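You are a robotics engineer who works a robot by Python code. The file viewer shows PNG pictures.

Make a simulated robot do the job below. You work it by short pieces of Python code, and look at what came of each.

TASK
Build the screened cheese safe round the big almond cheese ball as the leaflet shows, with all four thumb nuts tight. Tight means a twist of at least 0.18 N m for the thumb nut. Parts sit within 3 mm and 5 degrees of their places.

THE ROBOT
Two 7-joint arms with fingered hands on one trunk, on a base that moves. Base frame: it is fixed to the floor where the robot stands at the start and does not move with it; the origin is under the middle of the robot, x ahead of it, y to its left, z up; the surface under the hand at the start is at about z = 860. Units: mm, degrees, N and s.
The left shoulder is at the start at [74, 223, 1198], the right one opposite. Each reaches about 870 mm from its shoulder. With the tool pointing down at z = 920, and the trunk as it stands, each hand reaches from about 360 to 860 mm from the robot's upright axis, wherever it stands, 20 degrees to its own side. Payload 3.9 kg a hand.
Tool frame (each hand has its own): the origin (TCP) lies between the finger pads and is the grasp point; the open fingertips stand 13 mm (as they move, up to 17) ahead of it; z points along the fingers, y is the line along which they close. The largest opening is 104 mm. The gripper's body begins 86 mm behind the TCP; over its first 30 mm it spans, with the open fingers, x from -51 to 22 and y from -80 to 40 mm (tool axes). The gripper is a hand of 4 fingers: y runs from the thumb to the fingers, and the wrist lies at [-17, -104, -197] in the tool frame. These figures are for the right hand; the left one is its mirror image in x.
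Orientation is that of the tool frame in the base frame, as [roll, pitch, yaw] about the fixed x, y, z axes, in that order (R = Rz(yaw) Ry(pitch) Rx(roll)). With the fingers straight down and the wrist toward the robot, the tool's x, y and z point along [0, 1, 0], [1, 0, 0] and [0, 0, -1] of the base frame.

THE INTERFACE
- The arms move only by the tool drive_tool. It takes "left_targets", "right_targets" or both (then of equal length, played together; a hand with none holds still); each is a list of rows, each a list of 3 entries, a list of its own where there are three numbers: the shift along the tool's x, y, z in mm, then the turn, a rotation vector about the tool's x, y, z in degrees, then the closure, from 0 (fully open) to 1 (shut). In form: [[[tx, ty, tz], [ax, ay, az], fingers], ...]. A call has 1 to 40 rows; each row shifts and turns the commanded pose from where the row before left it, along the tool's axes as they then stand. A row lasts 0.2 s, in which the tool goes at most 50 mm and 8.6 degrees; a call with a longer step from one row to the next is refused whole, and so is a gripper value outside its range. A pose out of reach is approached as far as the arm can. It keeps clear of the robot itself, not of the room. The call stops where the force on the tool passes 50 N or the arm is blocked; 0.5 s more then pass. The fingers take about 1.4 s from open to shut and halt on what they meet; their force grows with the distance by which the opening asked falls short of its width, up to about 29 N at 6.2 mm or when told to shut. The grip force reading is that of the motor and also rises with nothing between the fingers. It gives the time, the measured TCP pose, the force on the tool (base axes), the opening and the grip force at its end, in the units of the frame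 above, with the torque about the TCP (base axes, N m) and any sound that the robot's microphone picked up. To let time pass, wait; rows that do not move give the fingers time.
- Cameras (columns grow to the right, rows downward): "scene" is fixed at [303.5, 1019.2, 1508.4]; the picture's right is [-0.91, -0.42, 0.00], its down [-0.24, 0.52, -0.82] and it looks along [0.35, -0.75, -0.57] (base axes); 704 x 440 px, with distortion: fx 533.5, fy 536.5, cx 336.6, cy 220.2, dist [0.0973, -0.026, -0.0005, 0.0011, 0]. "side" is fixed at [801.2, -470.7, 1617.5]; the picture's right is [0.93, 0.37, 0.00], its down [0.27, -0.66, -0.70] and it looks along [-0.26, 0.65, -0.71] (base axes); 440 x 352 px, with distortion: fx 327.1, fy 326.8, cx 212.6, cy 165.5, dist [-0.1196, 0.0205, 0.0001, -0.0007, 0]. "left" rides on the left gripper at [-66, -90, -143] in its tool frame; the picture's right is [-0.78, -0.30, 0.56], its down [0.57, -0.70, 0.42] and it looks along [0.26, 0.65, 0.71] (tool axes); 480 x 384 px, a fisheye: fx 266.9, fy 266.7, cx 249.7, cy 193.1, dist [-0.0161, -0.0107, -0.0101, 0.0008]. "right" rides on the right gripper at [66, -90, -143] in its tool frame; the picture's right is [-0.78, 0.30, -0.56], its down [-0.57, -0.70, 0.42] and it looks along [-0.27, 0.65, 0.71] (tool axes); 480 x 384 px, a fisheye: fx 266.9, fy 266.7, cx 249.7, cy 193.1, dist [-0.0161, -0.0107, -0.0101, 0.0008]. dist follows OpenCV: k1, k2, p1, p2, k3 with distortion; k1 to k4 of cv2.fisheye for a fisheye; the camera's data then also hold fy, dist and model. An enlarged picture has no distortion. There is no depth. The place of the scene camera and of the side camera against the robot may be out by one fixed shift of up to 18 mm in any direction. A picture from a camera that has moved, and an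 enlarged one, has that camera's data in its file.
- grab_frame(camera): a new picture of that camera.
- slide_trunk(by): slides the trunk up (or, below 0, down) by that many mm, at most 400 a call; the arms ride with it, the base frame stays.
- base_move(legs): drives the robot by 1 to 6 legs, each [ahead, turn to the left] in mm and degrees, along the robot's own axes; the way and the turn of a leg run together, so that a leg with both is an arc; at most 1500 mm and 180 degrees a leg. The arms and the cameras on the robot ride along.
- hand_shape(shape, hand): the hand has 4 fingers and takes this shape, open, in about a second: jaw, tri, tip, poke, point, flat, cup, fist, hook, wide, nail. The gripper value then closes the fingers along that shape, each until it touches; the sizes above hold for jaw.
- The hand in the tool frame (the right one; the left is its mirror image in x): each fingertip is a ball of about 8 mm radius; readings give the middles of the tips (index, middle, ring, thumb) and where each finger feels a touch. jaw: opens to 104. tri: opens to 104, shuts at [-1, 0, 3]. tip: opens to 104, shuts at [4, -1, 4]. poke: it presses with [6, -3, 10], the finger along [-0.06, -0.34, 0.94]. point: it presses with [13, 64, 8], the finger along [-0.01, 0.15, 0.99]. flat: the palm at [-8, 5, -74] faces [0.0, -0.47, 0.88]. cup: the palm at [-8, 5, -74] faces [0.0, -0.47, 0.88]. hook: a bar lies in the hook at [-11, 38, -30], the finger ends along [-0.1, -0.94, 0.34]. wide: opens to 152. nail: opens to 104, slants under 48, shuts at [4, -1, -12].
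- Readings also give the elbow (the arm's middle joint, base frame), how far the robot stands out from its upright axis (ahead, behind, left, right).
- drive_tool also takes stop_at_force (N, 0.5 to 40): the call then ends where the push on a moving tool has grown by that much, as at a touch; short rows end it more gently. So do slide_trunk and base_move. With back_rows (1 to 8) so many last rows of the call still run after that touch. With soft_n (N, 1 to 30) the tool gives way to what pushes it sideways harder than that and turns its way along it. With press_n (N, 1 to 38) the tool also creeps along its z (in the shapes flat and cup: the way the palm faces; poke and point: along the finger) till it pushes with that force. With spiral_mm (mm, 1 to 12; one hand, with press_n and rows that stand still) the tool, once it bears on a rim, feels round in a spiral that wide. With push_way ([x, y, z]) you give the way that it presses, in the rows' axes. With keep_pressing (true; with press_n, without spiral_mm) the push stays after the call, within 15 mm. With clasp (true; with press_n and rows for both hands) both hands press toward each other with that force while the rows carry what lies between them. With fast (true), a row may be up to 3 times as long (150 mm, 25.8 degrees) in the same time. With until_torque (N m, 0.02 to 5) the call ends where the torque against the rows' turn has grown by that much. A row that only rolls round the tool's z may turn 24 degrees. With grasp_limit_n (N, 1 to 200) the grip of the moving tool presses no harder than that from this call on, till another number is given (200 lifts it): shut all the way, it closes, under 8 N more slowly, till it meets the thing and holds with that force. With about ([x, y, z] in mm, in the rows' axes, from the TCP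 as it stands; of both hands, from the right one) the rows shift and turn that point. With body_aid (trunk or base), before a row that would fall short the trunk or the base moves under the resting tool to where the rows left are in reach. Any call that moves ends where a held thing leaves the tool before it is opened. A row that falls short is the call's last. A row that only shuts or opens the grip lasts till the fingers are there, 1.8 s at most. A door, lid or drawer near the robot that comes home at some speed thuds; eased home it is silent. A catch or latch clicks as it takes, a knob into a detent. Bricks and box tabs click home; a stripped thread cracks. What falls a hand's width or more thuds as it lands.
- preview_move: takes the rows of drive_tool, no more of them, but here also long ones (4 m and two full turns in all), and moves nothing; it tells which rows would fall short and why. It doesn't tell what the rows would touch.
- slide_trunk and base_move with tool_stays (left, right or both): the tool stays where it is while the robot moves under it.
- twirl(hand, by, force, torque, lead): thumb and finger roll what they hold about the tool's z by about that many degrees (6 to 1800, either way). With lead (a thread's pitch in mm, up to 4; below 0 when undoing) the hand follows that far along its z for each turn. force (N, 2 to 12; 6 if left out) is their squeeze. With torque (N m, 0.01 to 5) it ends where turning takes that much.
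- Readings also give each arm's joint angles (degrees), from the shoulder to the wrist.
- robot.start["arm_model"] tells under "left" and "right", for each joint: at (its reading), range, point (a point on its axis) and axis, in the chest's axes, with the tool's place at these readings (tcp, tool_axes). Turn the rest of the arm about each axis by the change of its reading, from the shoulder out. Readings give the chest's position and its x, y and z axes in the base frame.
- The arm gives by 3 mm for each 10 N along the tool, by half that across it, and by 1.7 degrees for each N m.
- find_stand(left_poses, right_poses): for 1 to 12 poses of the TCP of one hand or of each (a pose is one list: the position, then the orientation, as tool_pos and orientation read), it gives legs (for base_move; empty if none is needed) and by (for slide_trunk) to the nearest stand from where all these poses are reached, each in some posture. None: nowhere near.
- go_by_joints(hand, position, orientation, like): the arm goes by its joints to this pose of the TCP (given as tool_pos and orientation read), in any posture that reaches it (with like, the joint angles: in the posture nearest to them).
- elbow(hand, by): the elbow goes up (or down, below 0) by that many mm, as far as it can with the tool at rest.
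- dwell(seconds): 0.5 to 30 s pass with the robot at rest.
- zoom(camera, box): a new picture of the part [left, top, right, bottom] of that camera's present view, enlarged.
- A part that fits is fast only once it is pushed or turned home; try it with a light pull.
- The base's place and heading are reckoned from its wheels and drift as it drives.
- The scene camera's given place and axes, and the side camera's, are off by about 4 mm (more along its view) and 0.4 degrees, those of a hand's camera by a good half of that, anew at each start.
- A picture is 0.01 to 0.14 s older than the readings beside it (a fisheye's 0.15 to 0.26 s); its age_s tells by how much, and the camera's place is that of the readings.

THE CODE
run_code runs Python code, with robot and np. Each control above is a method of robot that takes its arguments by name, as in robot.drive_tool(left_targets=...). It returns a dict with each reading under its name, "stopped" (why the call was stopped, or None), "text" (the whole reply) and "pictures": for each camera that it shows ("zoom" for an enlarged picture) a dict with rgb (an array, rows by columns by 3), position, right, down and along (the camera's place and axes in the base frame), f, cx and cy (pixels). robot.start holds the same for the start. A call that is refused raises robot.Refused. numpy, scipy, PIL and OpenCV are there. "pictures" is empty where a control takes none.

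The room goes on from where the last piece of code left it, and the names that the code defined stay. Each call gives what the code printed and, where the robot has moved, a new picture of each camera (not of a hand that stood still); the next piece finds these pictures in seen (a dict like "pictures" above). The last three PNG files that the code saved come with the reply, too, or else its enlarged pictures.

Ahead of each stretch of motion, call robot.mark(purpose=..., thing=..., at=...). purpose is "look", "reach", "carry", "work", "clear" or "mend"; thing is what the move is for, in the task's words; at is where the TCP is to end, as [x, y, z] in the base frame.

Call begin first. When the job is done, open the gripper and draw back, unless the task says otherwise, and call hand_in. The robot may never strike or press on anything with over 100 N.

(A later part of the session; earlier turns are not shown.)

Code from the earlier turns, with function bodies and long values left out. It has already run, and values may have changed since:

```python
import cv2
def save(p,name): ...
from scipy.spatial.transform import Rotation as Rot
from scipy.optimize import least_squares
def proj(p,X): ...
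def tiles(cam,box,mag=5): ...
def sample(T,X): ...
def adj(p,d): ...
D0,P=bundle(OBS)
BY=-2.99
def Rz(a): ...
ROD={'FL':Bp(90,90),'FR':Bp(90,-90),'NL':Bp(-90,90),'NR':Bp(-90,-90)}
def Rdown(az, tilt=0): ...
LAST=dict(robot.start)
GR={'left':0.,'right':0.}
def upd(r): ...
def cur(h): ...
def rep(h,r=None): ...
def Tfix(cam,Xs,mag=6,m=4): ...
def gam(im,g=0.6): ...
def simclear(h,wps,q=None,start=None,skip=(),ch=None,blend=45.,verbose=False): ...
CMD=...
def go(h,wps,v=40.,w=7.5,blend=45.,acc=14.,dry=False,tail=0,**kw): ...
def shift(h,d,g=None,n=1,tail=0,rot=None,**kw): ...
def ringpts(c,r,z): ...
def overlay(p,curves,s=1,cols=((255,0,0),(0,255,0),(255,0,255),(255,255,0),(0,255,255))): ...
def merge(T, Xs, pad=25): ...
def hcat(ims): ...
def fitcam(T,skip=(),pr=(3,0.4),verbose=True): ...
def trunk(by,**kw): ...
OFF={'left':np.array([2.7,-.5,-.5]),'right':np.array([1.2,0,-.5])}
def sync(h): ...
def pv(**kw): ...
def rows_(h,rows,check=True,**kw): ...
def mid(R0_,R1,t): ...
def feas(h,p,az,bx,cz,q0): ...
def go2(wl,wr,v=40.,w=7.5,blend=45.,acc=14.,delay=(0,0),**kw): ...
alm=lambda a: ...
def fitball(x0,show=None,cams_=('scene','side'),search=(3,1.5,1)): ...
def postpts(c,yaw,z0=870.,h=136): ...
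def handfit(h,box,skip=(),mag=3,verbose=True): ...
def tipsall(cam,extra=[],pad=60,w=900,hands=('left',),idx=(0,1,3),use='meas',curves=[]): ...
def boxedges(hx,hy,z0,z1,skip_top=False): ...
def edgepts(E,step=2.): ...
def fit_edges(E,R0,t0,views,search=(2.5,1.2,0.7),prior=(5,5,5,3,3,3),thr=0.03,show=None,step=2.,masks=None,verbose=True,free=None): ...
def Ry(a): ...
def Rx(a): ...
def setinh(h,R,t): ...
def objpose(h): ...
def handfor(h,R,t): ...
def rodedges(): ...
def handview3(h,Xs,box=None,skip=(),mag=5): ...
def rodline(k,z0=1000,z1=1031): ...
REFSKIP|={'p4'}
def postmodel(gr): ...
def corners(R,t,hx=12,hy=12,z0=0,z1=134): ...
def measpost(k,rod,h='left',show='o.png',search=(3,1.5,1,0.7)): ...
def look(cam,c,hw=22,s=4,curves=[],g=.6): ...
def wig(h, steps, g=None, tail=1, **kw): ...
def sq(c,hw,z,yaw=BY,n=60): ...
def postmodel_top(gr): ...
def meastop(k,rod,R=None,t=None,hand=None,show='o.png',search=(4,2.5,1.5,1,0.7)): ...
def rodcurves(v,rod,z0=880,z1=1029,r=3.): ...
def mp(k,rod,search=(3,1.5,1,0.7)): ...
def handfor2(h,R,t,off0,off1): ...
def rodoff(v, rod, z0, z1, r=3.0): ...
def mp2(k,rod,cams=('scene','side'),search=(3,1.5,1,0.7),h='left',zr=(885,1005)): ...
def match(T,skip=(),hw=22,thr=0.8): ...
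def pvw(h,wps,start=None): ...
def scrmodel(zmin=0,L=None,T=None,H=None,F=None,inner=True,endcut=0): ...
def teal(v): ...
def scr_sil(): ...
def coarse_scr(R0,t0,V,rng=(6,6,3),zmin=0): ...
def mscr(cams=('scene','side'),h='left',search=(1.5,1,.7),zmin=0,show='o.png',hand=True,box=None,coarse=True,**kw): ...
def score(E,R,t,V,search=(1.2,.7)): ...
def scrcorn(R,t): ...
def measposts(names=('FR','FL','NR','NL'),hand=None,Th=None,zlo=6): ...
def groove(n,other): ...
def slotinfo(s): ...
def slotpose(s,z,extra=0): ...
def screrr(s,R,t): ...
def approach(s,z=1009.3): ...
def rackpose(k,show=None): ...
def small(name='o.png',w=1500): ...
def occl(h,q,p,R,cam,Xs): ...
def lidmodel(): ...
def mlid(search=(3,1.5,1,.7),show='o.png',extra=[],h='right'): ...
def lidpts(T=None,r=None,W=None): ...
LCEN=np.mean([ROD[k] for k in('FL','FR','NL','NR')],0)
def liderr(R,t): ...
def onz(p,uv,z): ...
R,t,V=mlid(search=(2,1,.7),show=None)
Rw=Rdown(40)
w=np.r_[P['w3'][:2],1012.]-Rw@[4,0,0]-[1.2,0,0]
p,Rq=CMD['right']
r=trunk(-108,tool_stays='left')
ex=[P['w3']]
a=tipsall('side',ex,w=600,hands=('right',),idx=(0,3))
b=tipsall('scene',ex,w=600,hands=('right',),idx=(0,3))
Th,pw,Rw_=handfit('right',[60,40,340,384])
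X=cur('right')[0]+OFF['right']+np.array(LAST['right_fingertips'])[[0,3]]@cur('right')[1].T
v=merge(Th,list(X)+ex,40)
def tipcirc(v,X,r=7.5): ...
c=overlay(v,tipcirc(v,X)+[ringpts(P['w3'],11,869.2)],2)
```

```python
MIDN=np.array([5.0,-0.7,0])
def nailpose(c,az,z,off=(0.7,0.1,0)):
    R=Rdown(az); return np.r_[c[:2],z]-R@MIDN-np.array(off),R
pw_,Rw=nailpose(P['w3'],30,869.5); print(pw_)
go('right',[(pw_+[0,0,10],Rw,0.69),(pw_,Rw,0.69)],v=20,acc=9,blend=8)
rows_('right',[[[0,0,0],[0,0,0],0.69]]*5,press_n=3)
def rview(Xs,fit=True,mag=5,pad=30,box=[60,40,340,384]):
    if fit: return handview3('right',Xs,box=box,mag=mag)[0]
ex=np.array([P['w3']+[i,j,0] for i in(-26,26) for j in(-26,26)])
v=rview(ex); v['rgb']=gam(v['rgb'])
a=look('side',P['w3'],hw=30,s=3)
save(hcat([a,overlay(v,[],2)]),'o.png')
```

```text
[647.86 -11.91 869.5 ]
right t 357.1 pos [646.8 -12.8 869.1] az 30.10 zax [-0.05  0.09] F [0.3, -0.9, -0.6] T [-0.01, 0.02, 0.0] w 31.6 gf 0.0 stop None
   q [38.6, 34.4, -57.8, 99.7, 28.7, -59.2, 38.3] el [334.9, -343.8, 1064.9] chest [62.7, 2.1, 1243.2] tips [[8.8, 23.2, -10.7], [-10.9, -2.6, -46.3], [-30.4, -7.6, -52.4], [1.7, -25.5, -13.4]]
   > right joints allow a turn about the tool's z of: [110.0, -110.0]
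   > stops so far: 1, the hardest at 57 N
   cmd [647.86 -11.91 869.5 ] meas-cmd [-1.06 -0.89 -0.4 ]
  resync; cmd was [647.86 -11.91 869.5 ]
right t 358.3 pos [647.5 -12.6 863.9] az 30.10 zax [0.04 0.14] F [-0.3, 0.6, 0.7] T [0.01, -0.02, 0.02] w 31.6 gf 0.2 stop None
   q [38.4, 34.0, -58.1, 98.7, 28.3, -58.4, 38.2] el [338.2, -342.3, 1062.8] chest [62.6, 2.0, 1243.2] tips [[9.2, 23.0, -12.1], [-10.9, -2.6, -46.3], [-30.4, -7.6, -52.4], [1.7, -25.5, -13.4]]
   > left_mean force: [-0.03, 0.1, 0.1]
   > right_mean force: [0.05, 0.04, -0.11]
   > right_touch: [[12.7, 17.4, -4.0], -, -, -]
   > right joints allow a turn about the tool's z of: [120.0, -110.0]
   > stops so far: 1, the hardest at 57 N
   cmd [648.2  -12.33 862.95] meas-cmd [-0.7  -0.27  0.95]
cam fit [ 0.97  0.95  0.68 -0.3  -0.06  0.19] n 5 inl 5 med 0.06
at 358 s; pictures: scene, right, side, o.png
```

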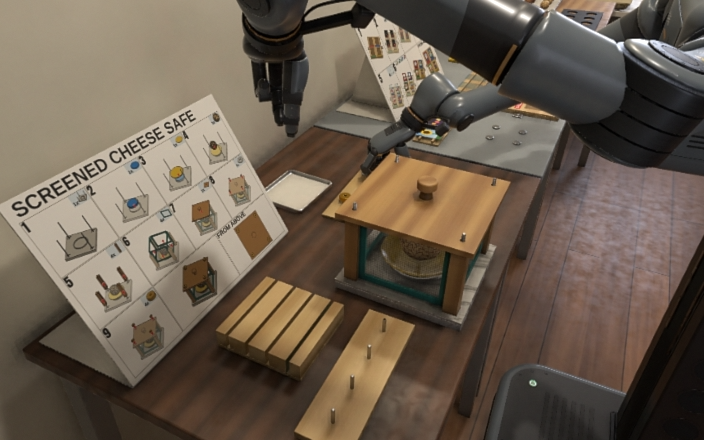

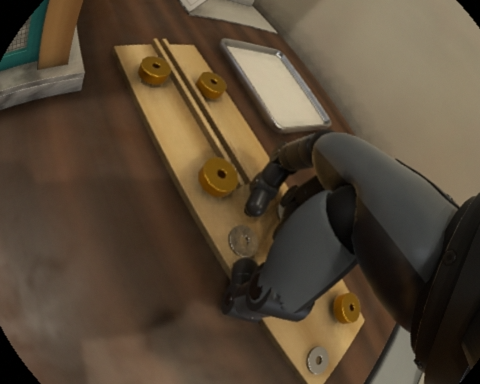

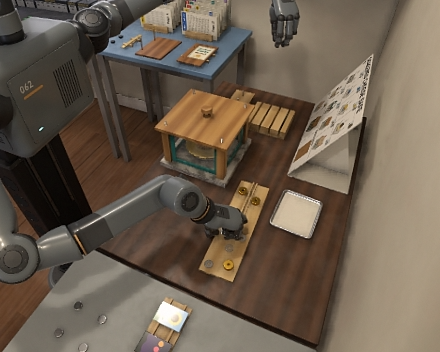

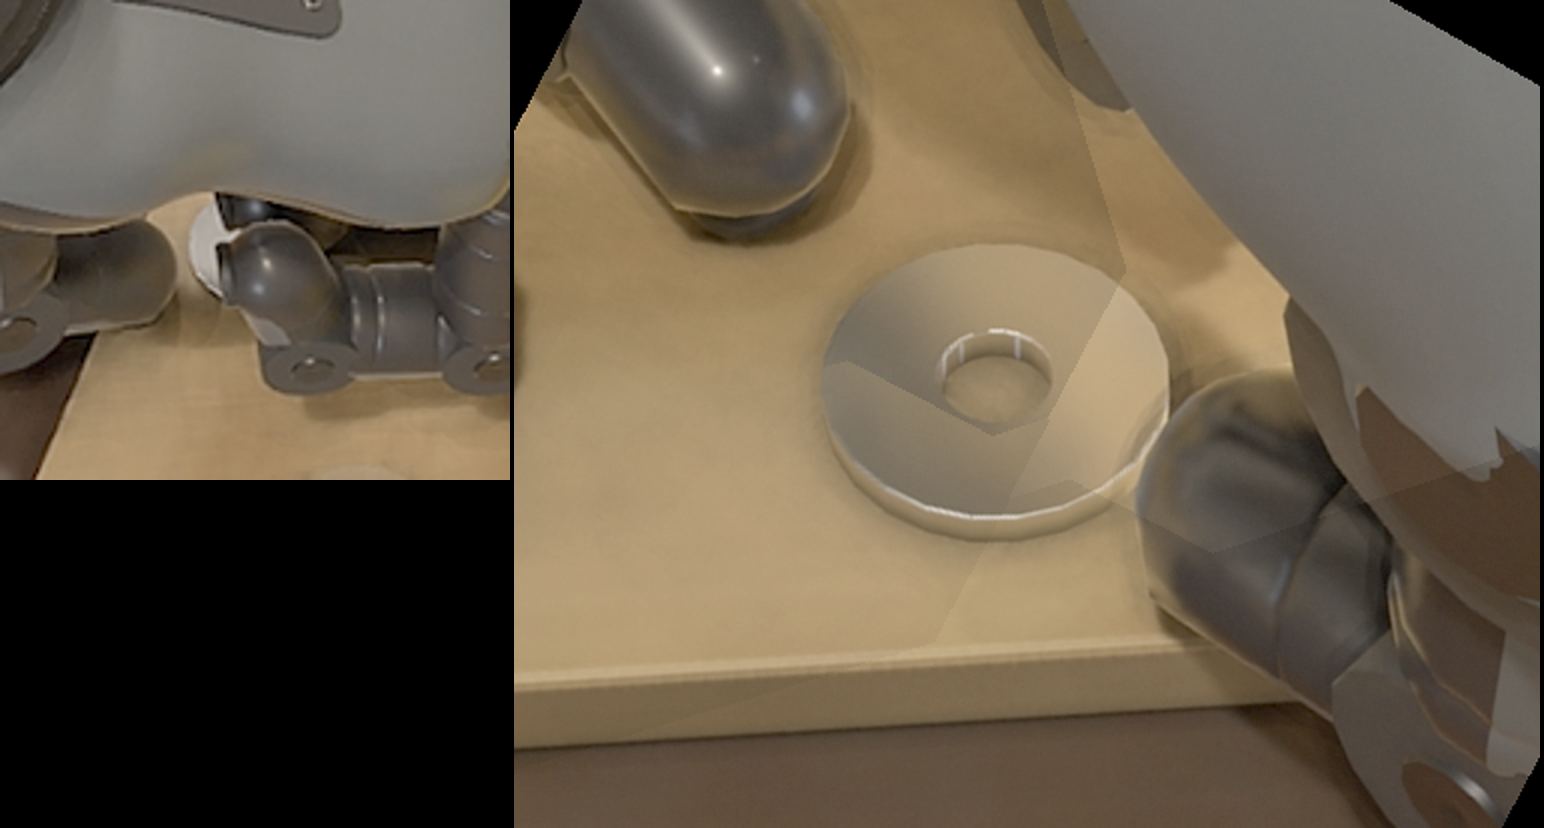

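```python
rows_('right',[[[0,0,0],[0,0,0],0.69]]*3+[[[0,0,0],[0,0,0],1.0]],press_n=3,grasp_limit_n=5)
REFSKIP.add('w3')
v=rview(ex); v['rgb']=gam(v['rgb'])
a=look('side',P['w3'],hw=30,s=3)
save(hcat([a,overlay(v,[],2)]),'o.png')
```

```text
resync; cmd was [648.2  -12.33 862.95]
right t 359.6 pos [647.  -12.5 863.6] az 30.10 zax [-0.05  0.09] F [-0.2, 0.1, 2.9] T [0.0, 0.01, 0.0] w 22.3 gf 0.1 stop None
   q [38.4, 34.0, -58.1, 98.6, 28.4, -58.3, 38.1] el [336.3, -345.0, 1062.5] chest [62.3, 2.0, 1243.2] tips [[9.2, 15.7, -11.8], [-10.9, -2.6, -46.3], [-30.4, -7.6, -52.4], [0.8, -20.1, -14.0]]
   > left_mean force: [-0.09, -0.34, 0.36]
   > right_mean force: [0.47, 0.16, 2.52]
   > right_touch: [[9.7, 14.4, -5.5], -, -, [3.3, -15.8, -5.0]]
   > right joints allow a turn about the tool's z of: [120.0, -110.0]
   > stops so far: 1, the hardest at 57 N
   cmd [647.75 -12.15 861.88] meas-cmd [-0.75 -0.35  1.73]
cam fit [ 1.58  0.8  -0.95 -0.24 -0.03  0.18] n 5 inl 5 med 0.1
at 360 s; pictures: scene, right, side, o.png
```

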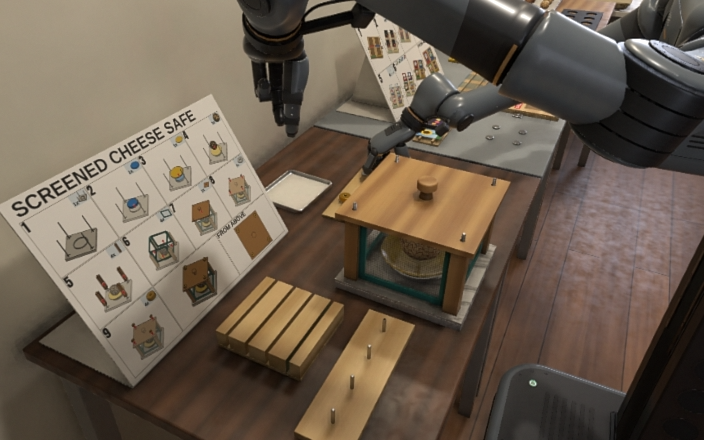

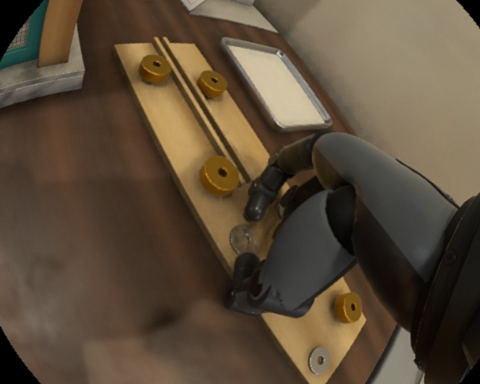

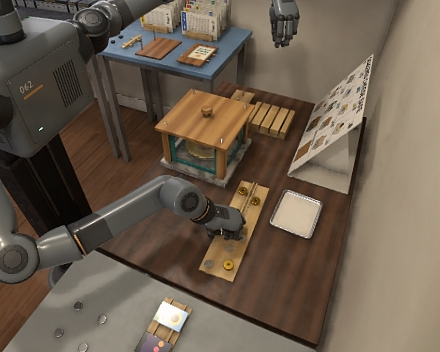

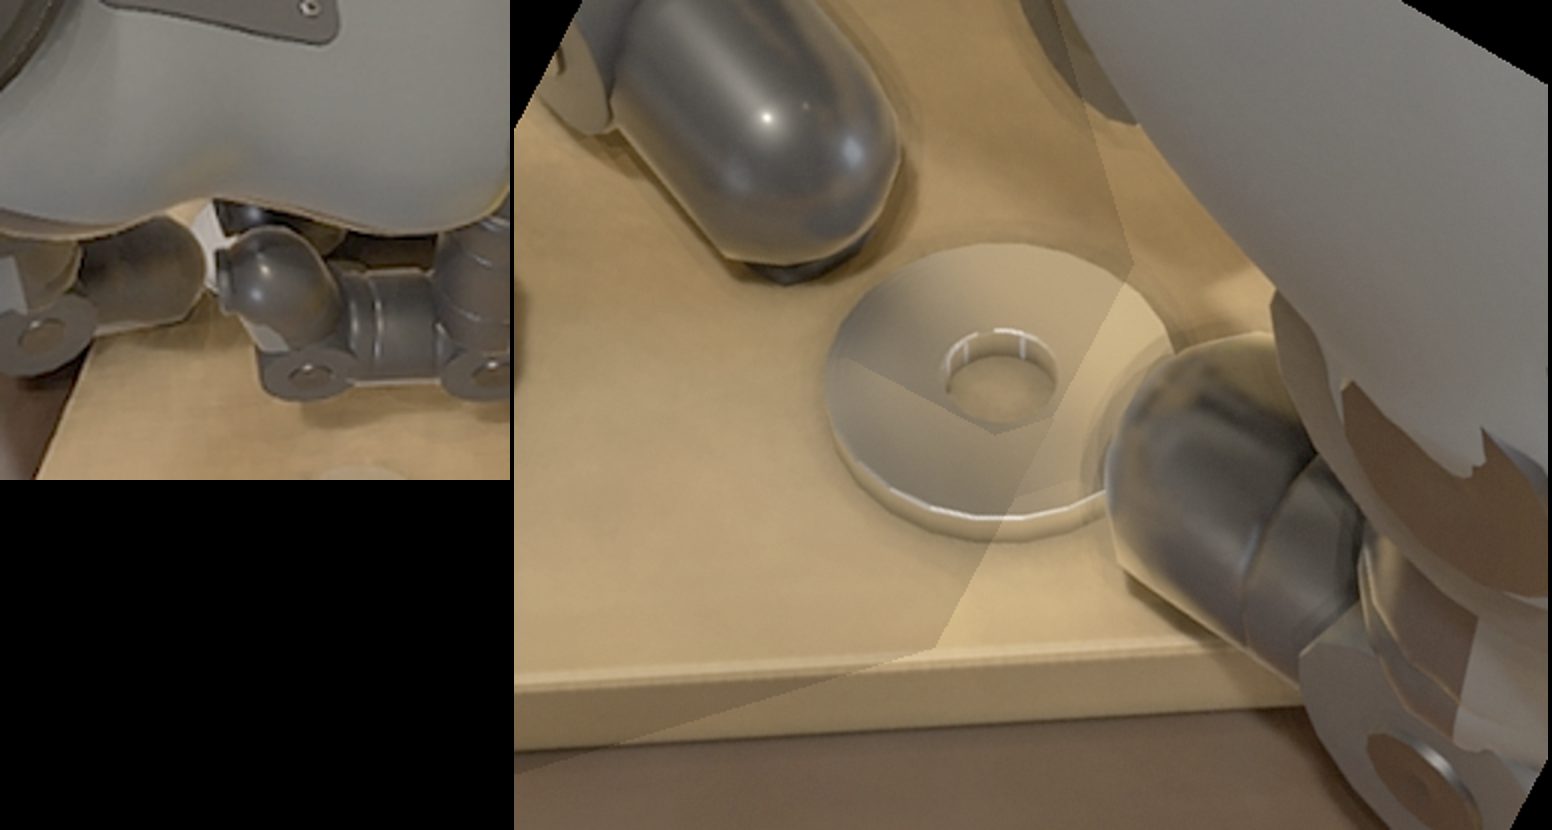

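```python
robot.mark(purpose='reach',thing='washer',at=[647,-12,862])
r=rows_('right',[[[0,0,0],[0,0,0],1.0]]*5,press_n=3,grasp_limit_n=5)
rep('right'); print(r['text'])
```

```text
resync; cmd was [647.75 -12.15 861.88]
right t 360.9 pos [646.9 -12.4 864. ] az 30.00 zax [-0. -0.] F [-0.7, -0.3, 3.5] T [0.0, 0.01, 0.02] w 16.0 gf 5.1 stop None
   q [38.4, 34.0, -58.1, 98.6, 28.4, -58.4, 38.1] el [336.3, -345.0, 1062.5] chest [62.2, 2.1, 1243.2] tips [[8.1, 13.3, -12.9], [-11.2, -2.9, -54.0], [-29.2, -5.8, -62.5], [1.5, -18.9, -13.7]]
   > left_mean force: [-0.24, -0.09, 0.18]
   > right_mean force: [0.05, 0.24, 3.56]
   > right_touch: [[5.7, 9.2, -6.0], -, -, [5.2, -14.3, -5.4]]
   > right joints allow a turn about the tool's z of: [120.0, -110.0]
   > stops so far: 1, the hardest at 57 N
   cmd [647.75 -12.79 862.48] meas-cmd [-0.85  0.39  1.52]
right t 360.9 pos [646.9 -12.4 864. ] az 30.00 zax [-0. -0.] F [-0.7, -0.3, 3.5] T [0.0, 0.01, 0.02] w 16.0 gf 5.1 stop None
   q [38.4, 34.0, -58.1, 98.6, 28.4, -58.4, 38.1] el [336.3, -345.0, 1062.5] chest [62.2, 2.1, 1243.2] tips [[8.1, 13.3, -12.9], [-11.2, -2.9, -54.0], [-29.2, -5.8, -62.5], [1.5, -18.9, -13.7]]
   > left_mean force: [-0.24, -0.09, 0.18]
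   > right_mean force: [0.05, 0.24, 3.56]
   > right_touch: [[5.7, 9.2, -6.0], -, -, [5.2, -14.3, -5.4]]
   > right joints allow a turn about the tool's z of: [120.0, -110.0]
   > stops so far: 1, the hardest at 57 N
t: 360.9
left_tool_pos: [629.4, 450.4, 1204.6]
left_orientation: [180.0, -0.1, 35.1]
left_force: [-0.2, 1.0, 0.7]
left_mean force: [-0.24, -0.09, 0.18]
left_torque: [0.02, 0.0, 0.0]
left_gripper_width: 19.8
left_gripper_force: 0.1
left_shape: tri
left_fingertips: [[-7.9, 17.7, 3.8], [10.8, 17.0, 4.1], [29.9, -7.4, -53.3], [-1.2, -18.5, 2.3]]
left_joint angles: [61.0, 91.5, -39.0, 78.3, 123.2, -85.0, -46.3]
left_elbow: [246.3, 487.7, 1307.2]
right_tool_pos: [646.9, -12.4, 864.0]
right_orientation: [-180.0, 0.0, 120.0]
right_force: [-0.7, -0.3, 3.5]
right_mean force: [0.05, 0.24, 3.56]
right_torque: [0.0, 0.01, 0.02]
right_gripper_width: 16.0
right_gripper_force: 5.1
right_shape: nail
right_fingertips: [[8.1, 13.3, -12.9], [-11.2, -2.9, -54.0], [-29.2, -5.8, -62.5], [1.5, -18.9, -13.7]]
right_touch: [[5.7, 9.2, -6.0], -, -, [5.2, -14.3, -5.4]]
right_joint angles: [38.4, 34.0, -58.1, 98.6, 28.4, -58.4, 38.1]
right_elbow: [336.3, -345.0, 1062.5]
right joints allow a turn about the tool's z of: [120.0, -110.0]
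trunk travel left (down, up): [-693.0, 247.0]
robot x, y, heading: [61.0, -0.8, -0.1]
stands out: [639.0, 235.0, 593.0, 414.0]
chest position: [62.2, 2.1, 1243.2]
chest axes: [[1.0, -0.0022, 0.0003], [0.0022, 1.0, -0.0001], [-0.0003, 0.0001, 1.0]]
stops so far: 1, the hardest at 57 N
at 361 s; pictures: scene, right, side
```

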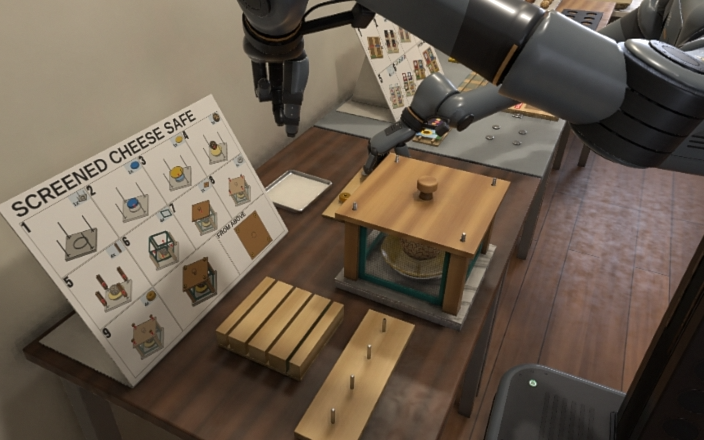

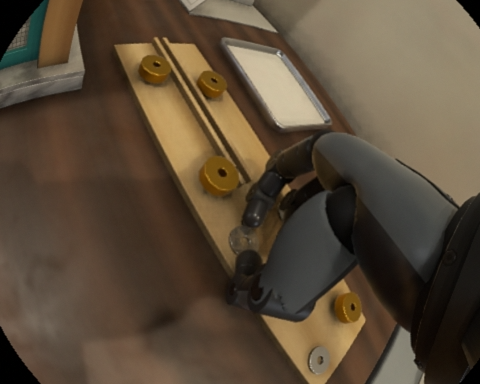

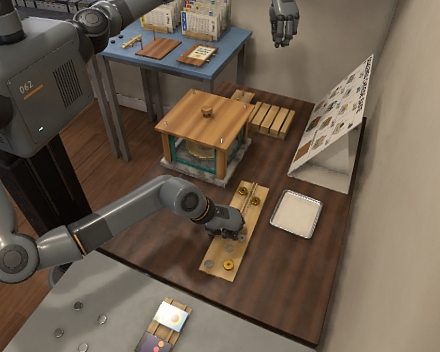

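```python
z=robot.zoom(camera='right',box=[205,190,295,290])['pictures']['zoom']
save(z,'o.png')
p,R=cur('right'); print(p,R)
for t in [[5.7,9.2,-6.0],[5.2,-14.3,-5.4]]: print(p+R@np.array(t)+OFF['right'])
```

```text
[646.9 -12.4 864. ] [[-0.5   0.87 -0.  ]
 [ 0.87  0.5  -0.  ]
 [ 0.   -0.   -1.  ]]
[653.22  -2.86 869.5 ]
[633.12 -15.05 868.9 ]
at 361 s; pictures: o.png
```

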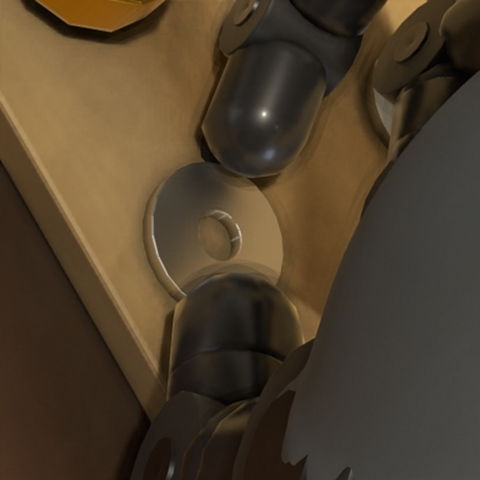

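```python
robot.mark(purpose='carry',thing='washer',at=[577,348,1030])
r=shift('right',[0,0,32],g=1.0,n=4)
rep('right')
z=robot.zoom(camera='right',box=[205,190,295,290])['pictures']['zoom']
save(z,'o.png')
```

```text
right t 362.1 pos [649.9 -11.6 896.2] az 30.20 zax [0.04 0.14] F [0.3, 0.1, 0.4] T [0.01, 0.01, 0.01] w 15.6 gf 4.8 stop None
   q [40.0, 35.2, -56.2, 102.2, 30.7, -62.2, 38.0] el [339.6, -344.0, 1069.9] chest [62.7, 2.1, 1243.2] tips [[8.1, 13.3, -12.9], [-10.5, -2.4, -55.7], [-29.8, -5.1, -63.2], [-0.5, -19.1, -13.0]]
   > right_touch: [[6.5, 7.5, -5.5], -, -, [5.4, -14.4, -3.6]]
   > right joints allow a turn about the tool's z of: [100.0, -120.0]
   > stops so far: 1, the hardest at 57 N
   cmd [647.75 -12.79 894.48] meas-cmd [2.15 1.19 1.73]
right t 362.1 pos [649.9 -11.6 896.2] az 30.20 zax [0.04 0.14] F [0.3, 0.1, 0.4] T [0.01, 0.01, 0.01] w 15.6 gf 4.8 stop None
   q [40.0, 35.2, -56.2, 102.2, 30.7, -62.2, 38.0] el [339.6, -344.0, 1069.9] chest [62.7, 2.1, 1243.2] tips [[8.1, 13.3, -12.9], [-10.5, -2.4, -55.7], [-29.8, -5.1, -63.2], [-0.5, -19.1, -13.0]]
   > right_touch: [[6.5, 7.5, -5.5], -, -, [5.4, -14.4, -3.6]]
   > right joints allow a turn about the tool's z of: [100.0, -120.0]
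   > stops so far: 1, the hardest at 57 N
at 362 s; pictures: scene, right, side, o.png
```

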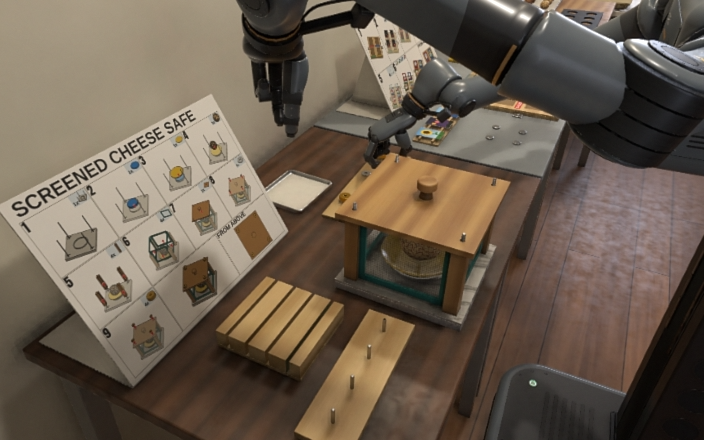

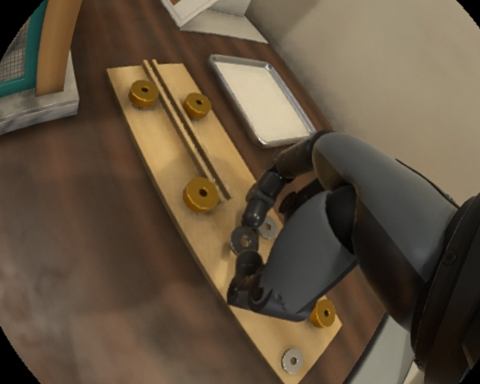

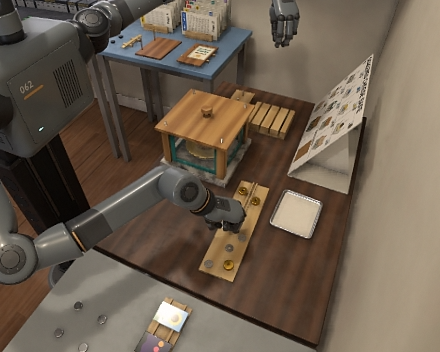

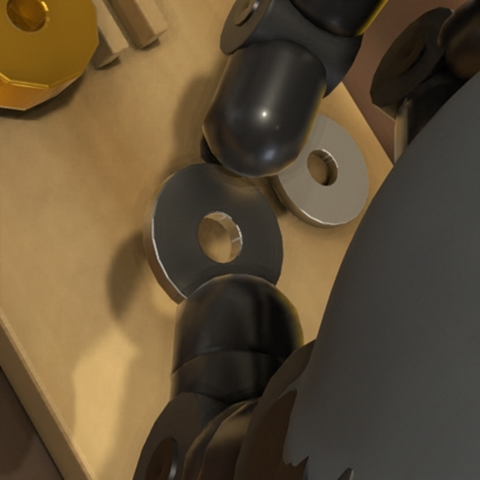

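```python
from scipy.ndimage import map_coordinates, gaussian_filter
def fitring(views,c0,rings,R0=np.eye(3),prior=(5,5,5,5,5),search=(2.,1.,.5,.4),thr=4,show='o.png',s=2,verbose=True):
    # rings: (r,dz,a0,a1) in the part's frame; returns centre, R
    Pm=[];Tm=[]
    for r,dz,a0,a1 in rings:
        t=np.radians(np.arange(a0,a1,max(3,28/r)))
        Pm.append(np.c_[r*np.cos(t),r*np.sin(t),np.full(len(t),dz)]); Tm.append(np.c_[-np.sin(t),np.cos(t),0*t])
    Pm=np.vstack(Pm);Tm=np.vstack(Tm); x=np.zeros(5)
    pose=lambda z:(Rot.from_rotvec(np.radians([z[3],z[4],0])).as_matrix()@R0,np.array(c0,float)+z[:3])
    G=[gaussian_filter(gam(v['rgb'],.6).astype(float),(1,1,0)) for v in views]
    for sm in search:
        R,t=pose(x); D=[]
        for v,g in zip(views,G):
            X=Pm@R.T+t; uv=proj(v,X); tt=proj(v,X+0.1*Tm@R.T)-uv; tt/=np.linalg.norm(tt,axis=1)[:,None]; n=np.c_[-tt[:,1],tt[:,0]]
            mm=np.linalg.norm(t-v['position'])/v['f']; k=max(sm/mm,2); ks=np.arange(-k-1,k+1.01,.25)
            Q=uv[:,None]+ks[None,:,None]*n[:,None]
            prof=np.stack([map_coordinates(g[...,c],[Q[...,1],Q[...,0]],order=1,mode='nearest') for c in range(3)],-1)
            gr=np.linalg.norm(prof[:,8:]-prof[:,:-8],axis=-1); kk=ks[4:-4]
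            i=(gr*np.exp(-.5*(kk/(1.3*k))**2)).argmax(1); j=np.arange(len(i)); ok=(gr[j,i]>thr)&(i>0)&(i<len(kk)-1)
            D.append((j[ok],(uv+kk[i][:,None]*n)[ok],n[ok],mm))
        def res(z,pr=True):
            R,t=pose(z); r=[((proj(v,Pm[i]@R.T+t)-q)*n).sum(1)*m for v,(i,q,n,m) in zip(views,D)]
            return np.concatenate(r+[z/np.array(prior)*0.15]) if pr else r
        x=least_squares(res,x,loss='cauchy',f_scale=0.12 if sm<1.5 else 0.4).x
    R,t=pose(x); rr=res(x,False)
    if verbose: print('centre',t,'tilt',x[3:],'inl',[(int((np.abs(r)<.15).sum()),len(r)) for r in rr])
    if show:
        ims=[]
        for v,(i,q,n,m),r in zip(views,D,rr):
            s=max(1,int(round(700/max(v['rgb'].shape[:2])))); im=cv2.resize(gam(v['rgb'],.6),None,fx=s,fy=s,interpolation=cv2.INTER_CUBIC)
            for u,e in zip((proj(v,Pm[i]@R.T+t)+.5)*s-.5,r): cv2.circle(im,tuple(np.round(u*16).astype(int)),16,(0,255,0) if abs(e)<.15 else (255,0,0),-1,cv2.LINE_AA,4)
            ims.append(im)
        save(hcat(ims),show)
    return t,R
def toolview(v,h='right'):
    # the picture's camera in the tool frame
    p,R=cur(h); q=dict(v); q['position']=R.T@(np.array(v['position'])-p)
    for k in('right','down','along'): q[k]=R.T@np.array(v[k])
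    return q
z=robot.zoom(camera='right',box=[210,205,280,275])['pictures']['zoom']
tv=toolview(z); print(tv['position'],tv['f'])
c,Rw=fitring([tv],[4.5,-3,-6],[(11,0,0,360),(3.5,0,0,360)],prior=(5,5,5,8,8))
p,R=cur('right'); print(p+R@c)
```

```text
[  66.58  -91.66 -142.34] 1741.8
centre [ 5.3  -4.54 -6.51] tilt [-0.33  1.57] inl [(97, 147)]
[643.31  -9.32 902.71]
at 362 s; pictures: o.png
```

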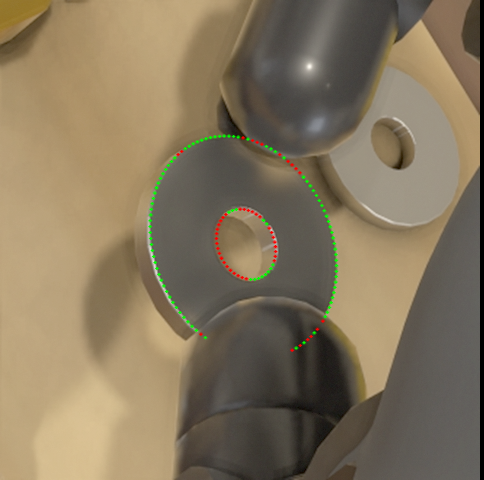

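```python
p,R=cur('right'); cw=p+R@c+OFF['right']
Xs=[cw+[a,b,0] for a in(-13,13) for b in(-13,13)]
v,T=handview3('right',Xs,box=[60,40,340,384],mag=6)
for ri in(3.2,3.3,3.5):
    cw2,Rw=fitring([v],cw,[(11,0,0,360),(ri,0,0,360)],prior=(5,5,5,8,8))
cw2,Rw=fitring([v],cw,[(11,0,0,360),(3.3,0,0,360)],prior=(5,5,5,8,8))
cT=R.T@(cw2-p-OFF['right']); print('cT',cT)
sync('right')
def washpose(rod,az,zbot,cT):
    R=Rdown(az); return np.r_[rod[:2],zbot+3]-R@cT-OFF['right'],R
print(ROD)
pe,Re=washpose(ROD['FL'],50,1035,cT); print(pe)
wps=[(np.array([652,5,1010.]),Rdown(33),1.0),(np.array([630,150,1068.]),Rdown(42),1.0),(pe+[0,0,22],Re,1.0),(pe,Re,1.0)]
simclear('right',wps)
go('right',wps,dry=True)
```

```text
cam fit [ 2.24  1.02 -4.9  -0.06  0.07  0.16] n 7 inl 6 med 0.14
centre [628.51  -8.37 921.77] tilt [-11.83   2.48] inl [(68, 87)]
centre [630.96  -8.38 918.54] tilt [-10.7    0.49] inl [(63, 84)]
centre [631.23  -8.36 918.2 ] tilt [-11.35   0.53] inl [(61, 89)]
centre [630.96  -8.38 918.54] tilt [-10.7    0.49] inl [(63, 84)]
cT [ 12.95 -15.74 -22.85]
{'FL': array([576.62, 348.08,   0.  ]), 'FR': array([567.23, 168.33,   0.  ]), 'NL': array([396.87, 357.47,   0.  ]), 'NR': array([387.48, 177.72,   0.  ]), 'r3': array([486.5, 563.1,   0. ]), 'r2': array([484.6, 503.2,   0. ]), 'r1': array([482.9, 443.2,   0. ])}
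[ 595.46  351.82 1015.65]
 clear [(46, 'rodFL', 'knuck', [595.0, 352.0, 1016.0]), (49, 'lid', 'knuck', [595.0, 352.0, 1016.0]), (60, 'post3', 'knuck', [595.0, 352.0, 1016.0])] 
  end q [ 82. -15. -62.  50.  48. -60.  32.] el [ 382.  -52. 1190.] margins [ 87.   8.  85.  37. 115.  38. 135.]
16 rows; every row is in reach
at 362 s; pictures: scene, side, o.png
```

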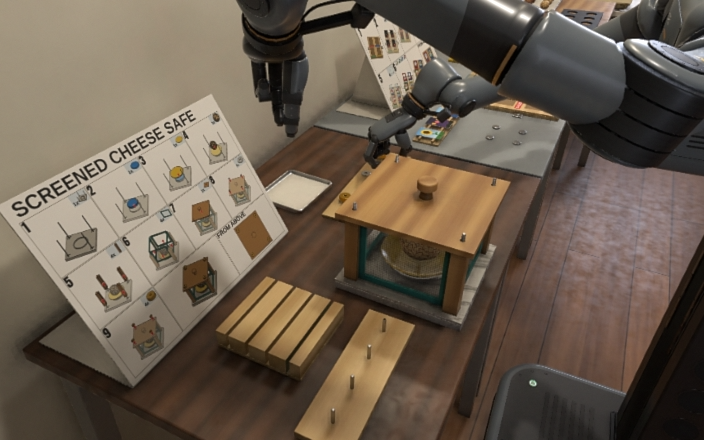

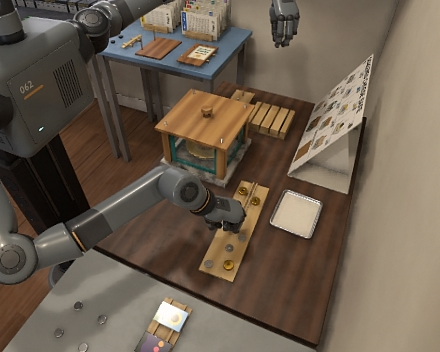

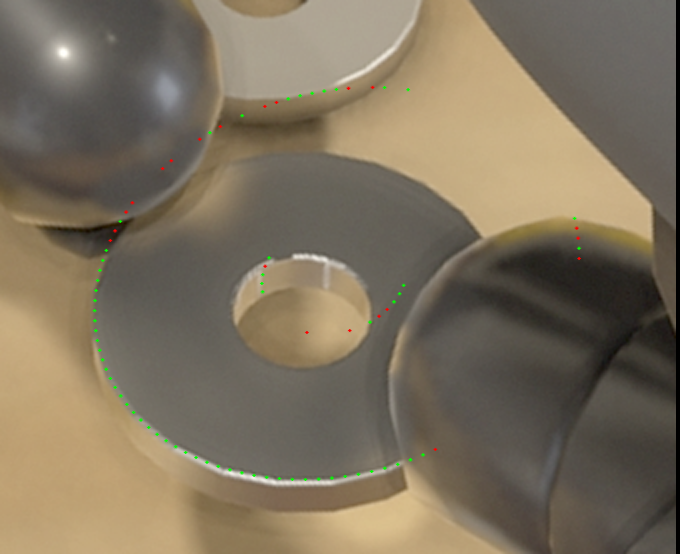

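```python
def camfix(X,rawpos,d): return np.array(rawpos)+d[:3]+Rot.from_rotvec(np.radians(d[3:])).as_matrix()@(np.array(X)-rawpos)
T=tiles('right',[60,40,340,384],3); d=fitcam(T,skip=tuple(REFSKIP)+('mc',),pr=(5,0.4))
z=robot.zoom(camera='right',box=[210,205,280,275])['pictures']['zoom']
cw=camfix(p+R@c,np.array(z['position']),d); print(cw)
for ri in(3.2,3.3,3.4,3.5):
    cw2,Rw=fitring([adj(z,d)],cw,[(11,0,0,360),(ri,0,0,360)],prior=(5,5,5,8,8))
cw2,Rw=fitring([adj(z,d)],cw,[(11,0,0,360),(3.3,0,0,360)],prior=(5,5,5,8,8))
print('cT',R.T@(cw2-p-OFF['right']))
```

```text
cam fit [ 2.24  1.01 -4.91 -0.06  0.07  0.16] n 7 inl 6 med 0.14
[645.4   -8.16 897.68]
centre [646.06  -8.15 896.86] tilt [0.97 0.23] inl [(86, 113)]
centre [643.98  -8.24 899.37] tilt [3.03 1.04] inl [(90, 123)]
centre [644.41  -8.2  898.87] tilt [2.66 0.83] inl [(93, 144)]
centre [645.23  -8.15 897.89] tilt [1.53 0.66] inl [(94, 145)]
centre [643.98  -8.24 899.37] tilt [3.03 1.04] inl [(90, 123)]
cT [ 6.49 -4.46 -3.67]
at 362 s; pictures: o.png
```

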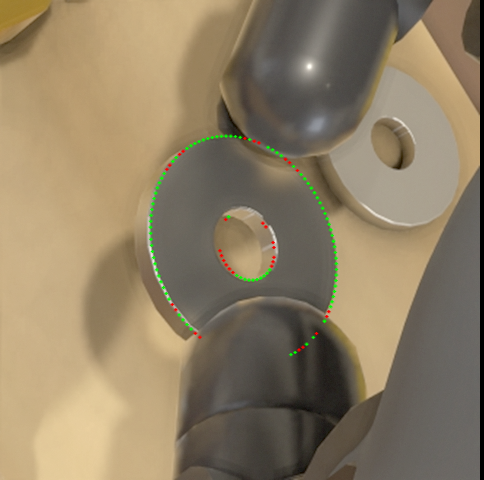

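```python
cT=np.array([6.,-4.,-5.8])
pe,Re=washpose(ROD['FL'],50,1035.5,cT); print(pe)
robot.mark(purpose='carry',thing='washer',at=pe.round().tolist())
wps=[(np.array([652,5,1010.]),Rdown(33),1.0),(np.array([630,150,1068.]),Rdown(42),1.0),(pe+[0,0,24],Re,1.0),(pe,Re,1.0)]
r=go('right',wps,v=36,blend=30,tail=1)
```

```text
[ 582.59  347.29 1033.2 ]
right t 366.1 pos [ 583.2  347.5 1033.5] az 49.70 zax [ 0.01 -0.14] F [0.6, 0.2, -0.6] T [-0.01, 0.02, 0.0] w 15.6 gf 5.0 stop None
   q [92.3, -7.1, -76.0, 59.7, 62.9, -55.8, 42.4] el [406.5, -72.7, 1231.4] chest [63.7, 1.8, 1240.8] tips [[8.1, 13.3, -12.9], [-10.5, -2.4, -55.7], [-29.8, -5.1, -63.2], [1.7, -19.1, -13.4]]
   > right_touch: [[6.0, 7.5, -5.6], -, -, [5.8, -13.8, -4.8]]
   > right joints allow a turn about the tool's z of: [20.0, -30.0]
   > stops so far: 1, the hardest at 57 N
   cmd [ 582.59  347.29 1033.2 ] meas-cmd [0.61 0.21 0.3 ]
at 366 s; pictures: scene, right, side
```

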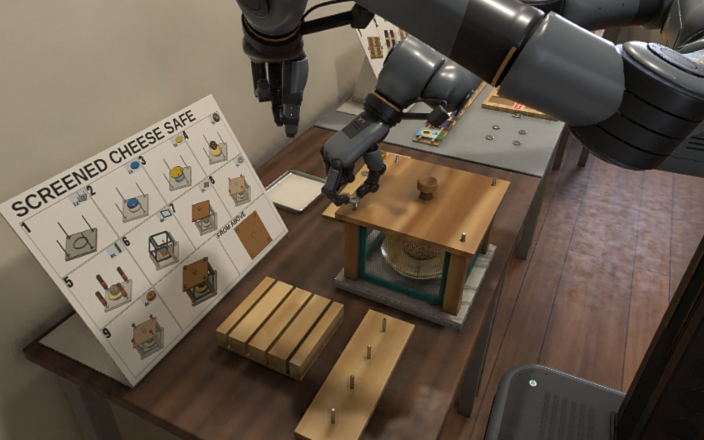

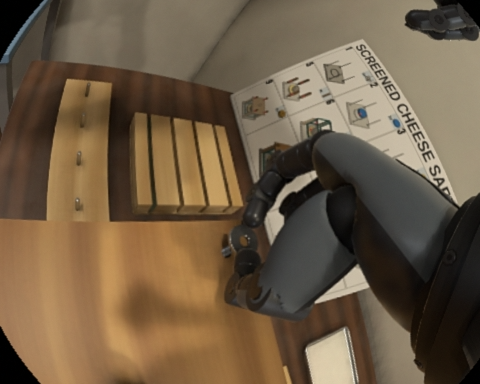

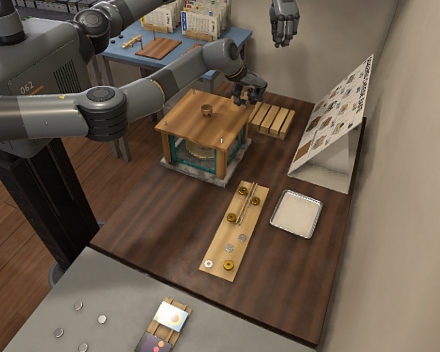

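```python
rod=ROD['FL']; tip=np.r_[rod[:2],1031.]
p,R=cur('right'); cw=p+R@cT+OFF['right']; print(cw)
zr=robot.zoom(camera='right',box=[200,205,275,280])['pictures']['zoom']
Xs=[tip+[a,b,z] for a in(-22,22) for b in(-22,22) for z in(-14,16)]
vs=merge(Tfix('scene',Xs),Xs,2)
ims=[cv2.resize(gam(zr['rgb'],.6),None,fx=1.5,fy=1.5,interpolation=cv2.INTER_CUBIC)]
vv=dict(vs); vv['rgb']=gam(vs['rgb'],.6)
ims.append(overlay(vv,[ringpts(cw,11,cw[2]),ringpts(rod,2,1031),ringpts(rod,3,1018)],3))
L=robot.grab_frame(camera='left')['pictures']['left']; print(proj(L,[tip]))
u=proj(L,[tip])[0]; zl=robot.zoom(camera='left',box=[u[0]-30,u[1]-30,u[0]+30,u[1]+30])['pictures']['zoom']
ims.append(cv2.resize(gam(zl['rgb'],.6),None,fx=1.5,fy=1.5,interpolation=cv2.INTER_CUBIC))
save(hcat(ims),'o.png'); small('o.png',1900)
```

```text
[ 577.24  348.34 1038.8 ]
[[377.5 203.5]]
at 366 s; pictures: o.png
```

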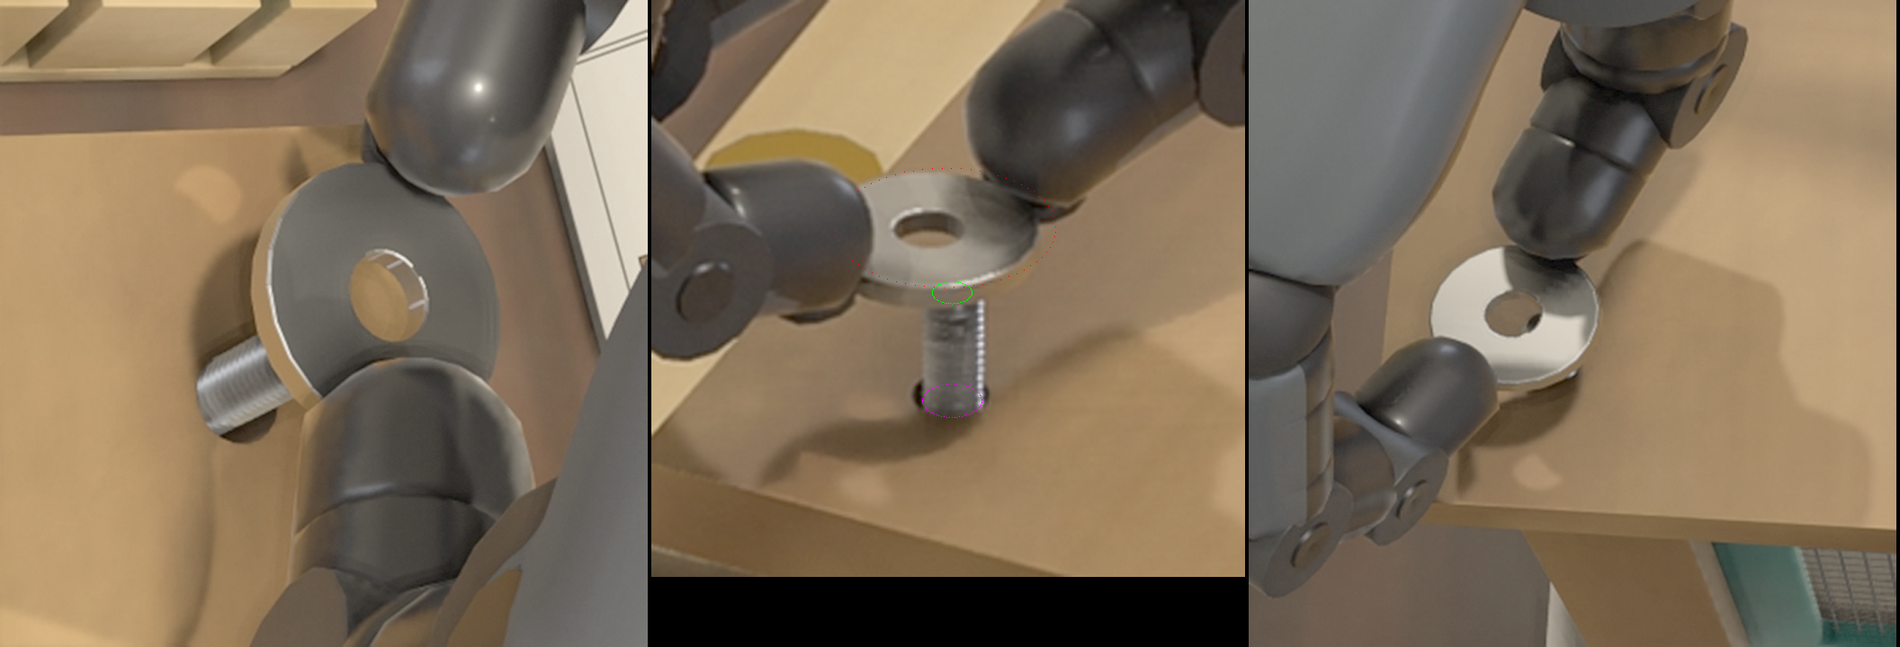

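```python
def vplane(T,rod,ur=(-18,18),zr=(1010,1050),res=0.06):
    if isinstance(T,dict): T=[T]
    o=np.array(T[0]['position']); a=np.r_[rod[:2]-o[:2],0]; a/=np.linalg.norm(a); u=np.array([a[1],-a[0],0])
    us=np.arange(ur[0],ur[1],res); zs=np.arange(zr[1],zr[0],-res)
    X=np.r_[rod[:2],0]+us[None,:,None]*u+zs[:,None,None]*np.array([0,0,1.])
    return sample(T,X),us,zs,u,a
def rodu(im,us,zs,z0,z1,r=2.9,rng=6):
    g=gaussian_filter(gam(im,.6).astype(float),(2,1.5,0)); m=(zs>z0)&(zs<z1)
    gr=np.linalg.norm(np.gradient(g[m],axis=1),axis=-1); pr=np.median(gr,0)
    cs=np.arange(-rng,rng,.02); best=None
    for rr in(2.8,2.9,3.0):
        a=np.interp(cs-rr,us,pr); b=np.interp(cs+rr,us,pr); s=np.sqrt(a*b)
        if best is None or s.max()>best[0]: best=(s.max(),cs[s.argmax()],rr)
    return best[1]
def latu(o,X,rod,u,a):
    # where the ray from o through X crosses the upright plane through the rod
    d=X-o; t=((np.r_[rod[:2],0]-o)@a)/(d@a); Y=o+t*d; return (Y-np.r_[rod[:2],0])@u,Y[2]
def drawv(im,us,zs,marks):
    im=gam(im,.6).copy()
    for uu,col,z0,z1 in marks:
        x=int(round((uu-us[0])/(us[1]-us[0]))); 
        for y in range(0,len(zs),4):
            if z0<zs[y]<z1 and 0<=x<im.shape[1]: im[y,x]=col
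    return im
views={'scene':vs,'right':zr,'left':zl}
ims=[]
for k,v in views.items():
    im,us,zs,u,a=vplane(v,rod); print(k,u,a); ims.append(drawv(im,us,zs,[(0,(255,0,0),0,2000)]))
save(hcat(ims),'o.png')
```

```text
scene [-0.93 -0.38  0.  ] [ 0.38 -0.93  0.  ]
right [ 0.24 -0.97  0.  ] [0.97 0.24 0.  ]
left [-0.93 -0.36  0.  ] [ 0.36 -0.93  0.  ]
at 366 s; pictures: o.png
```

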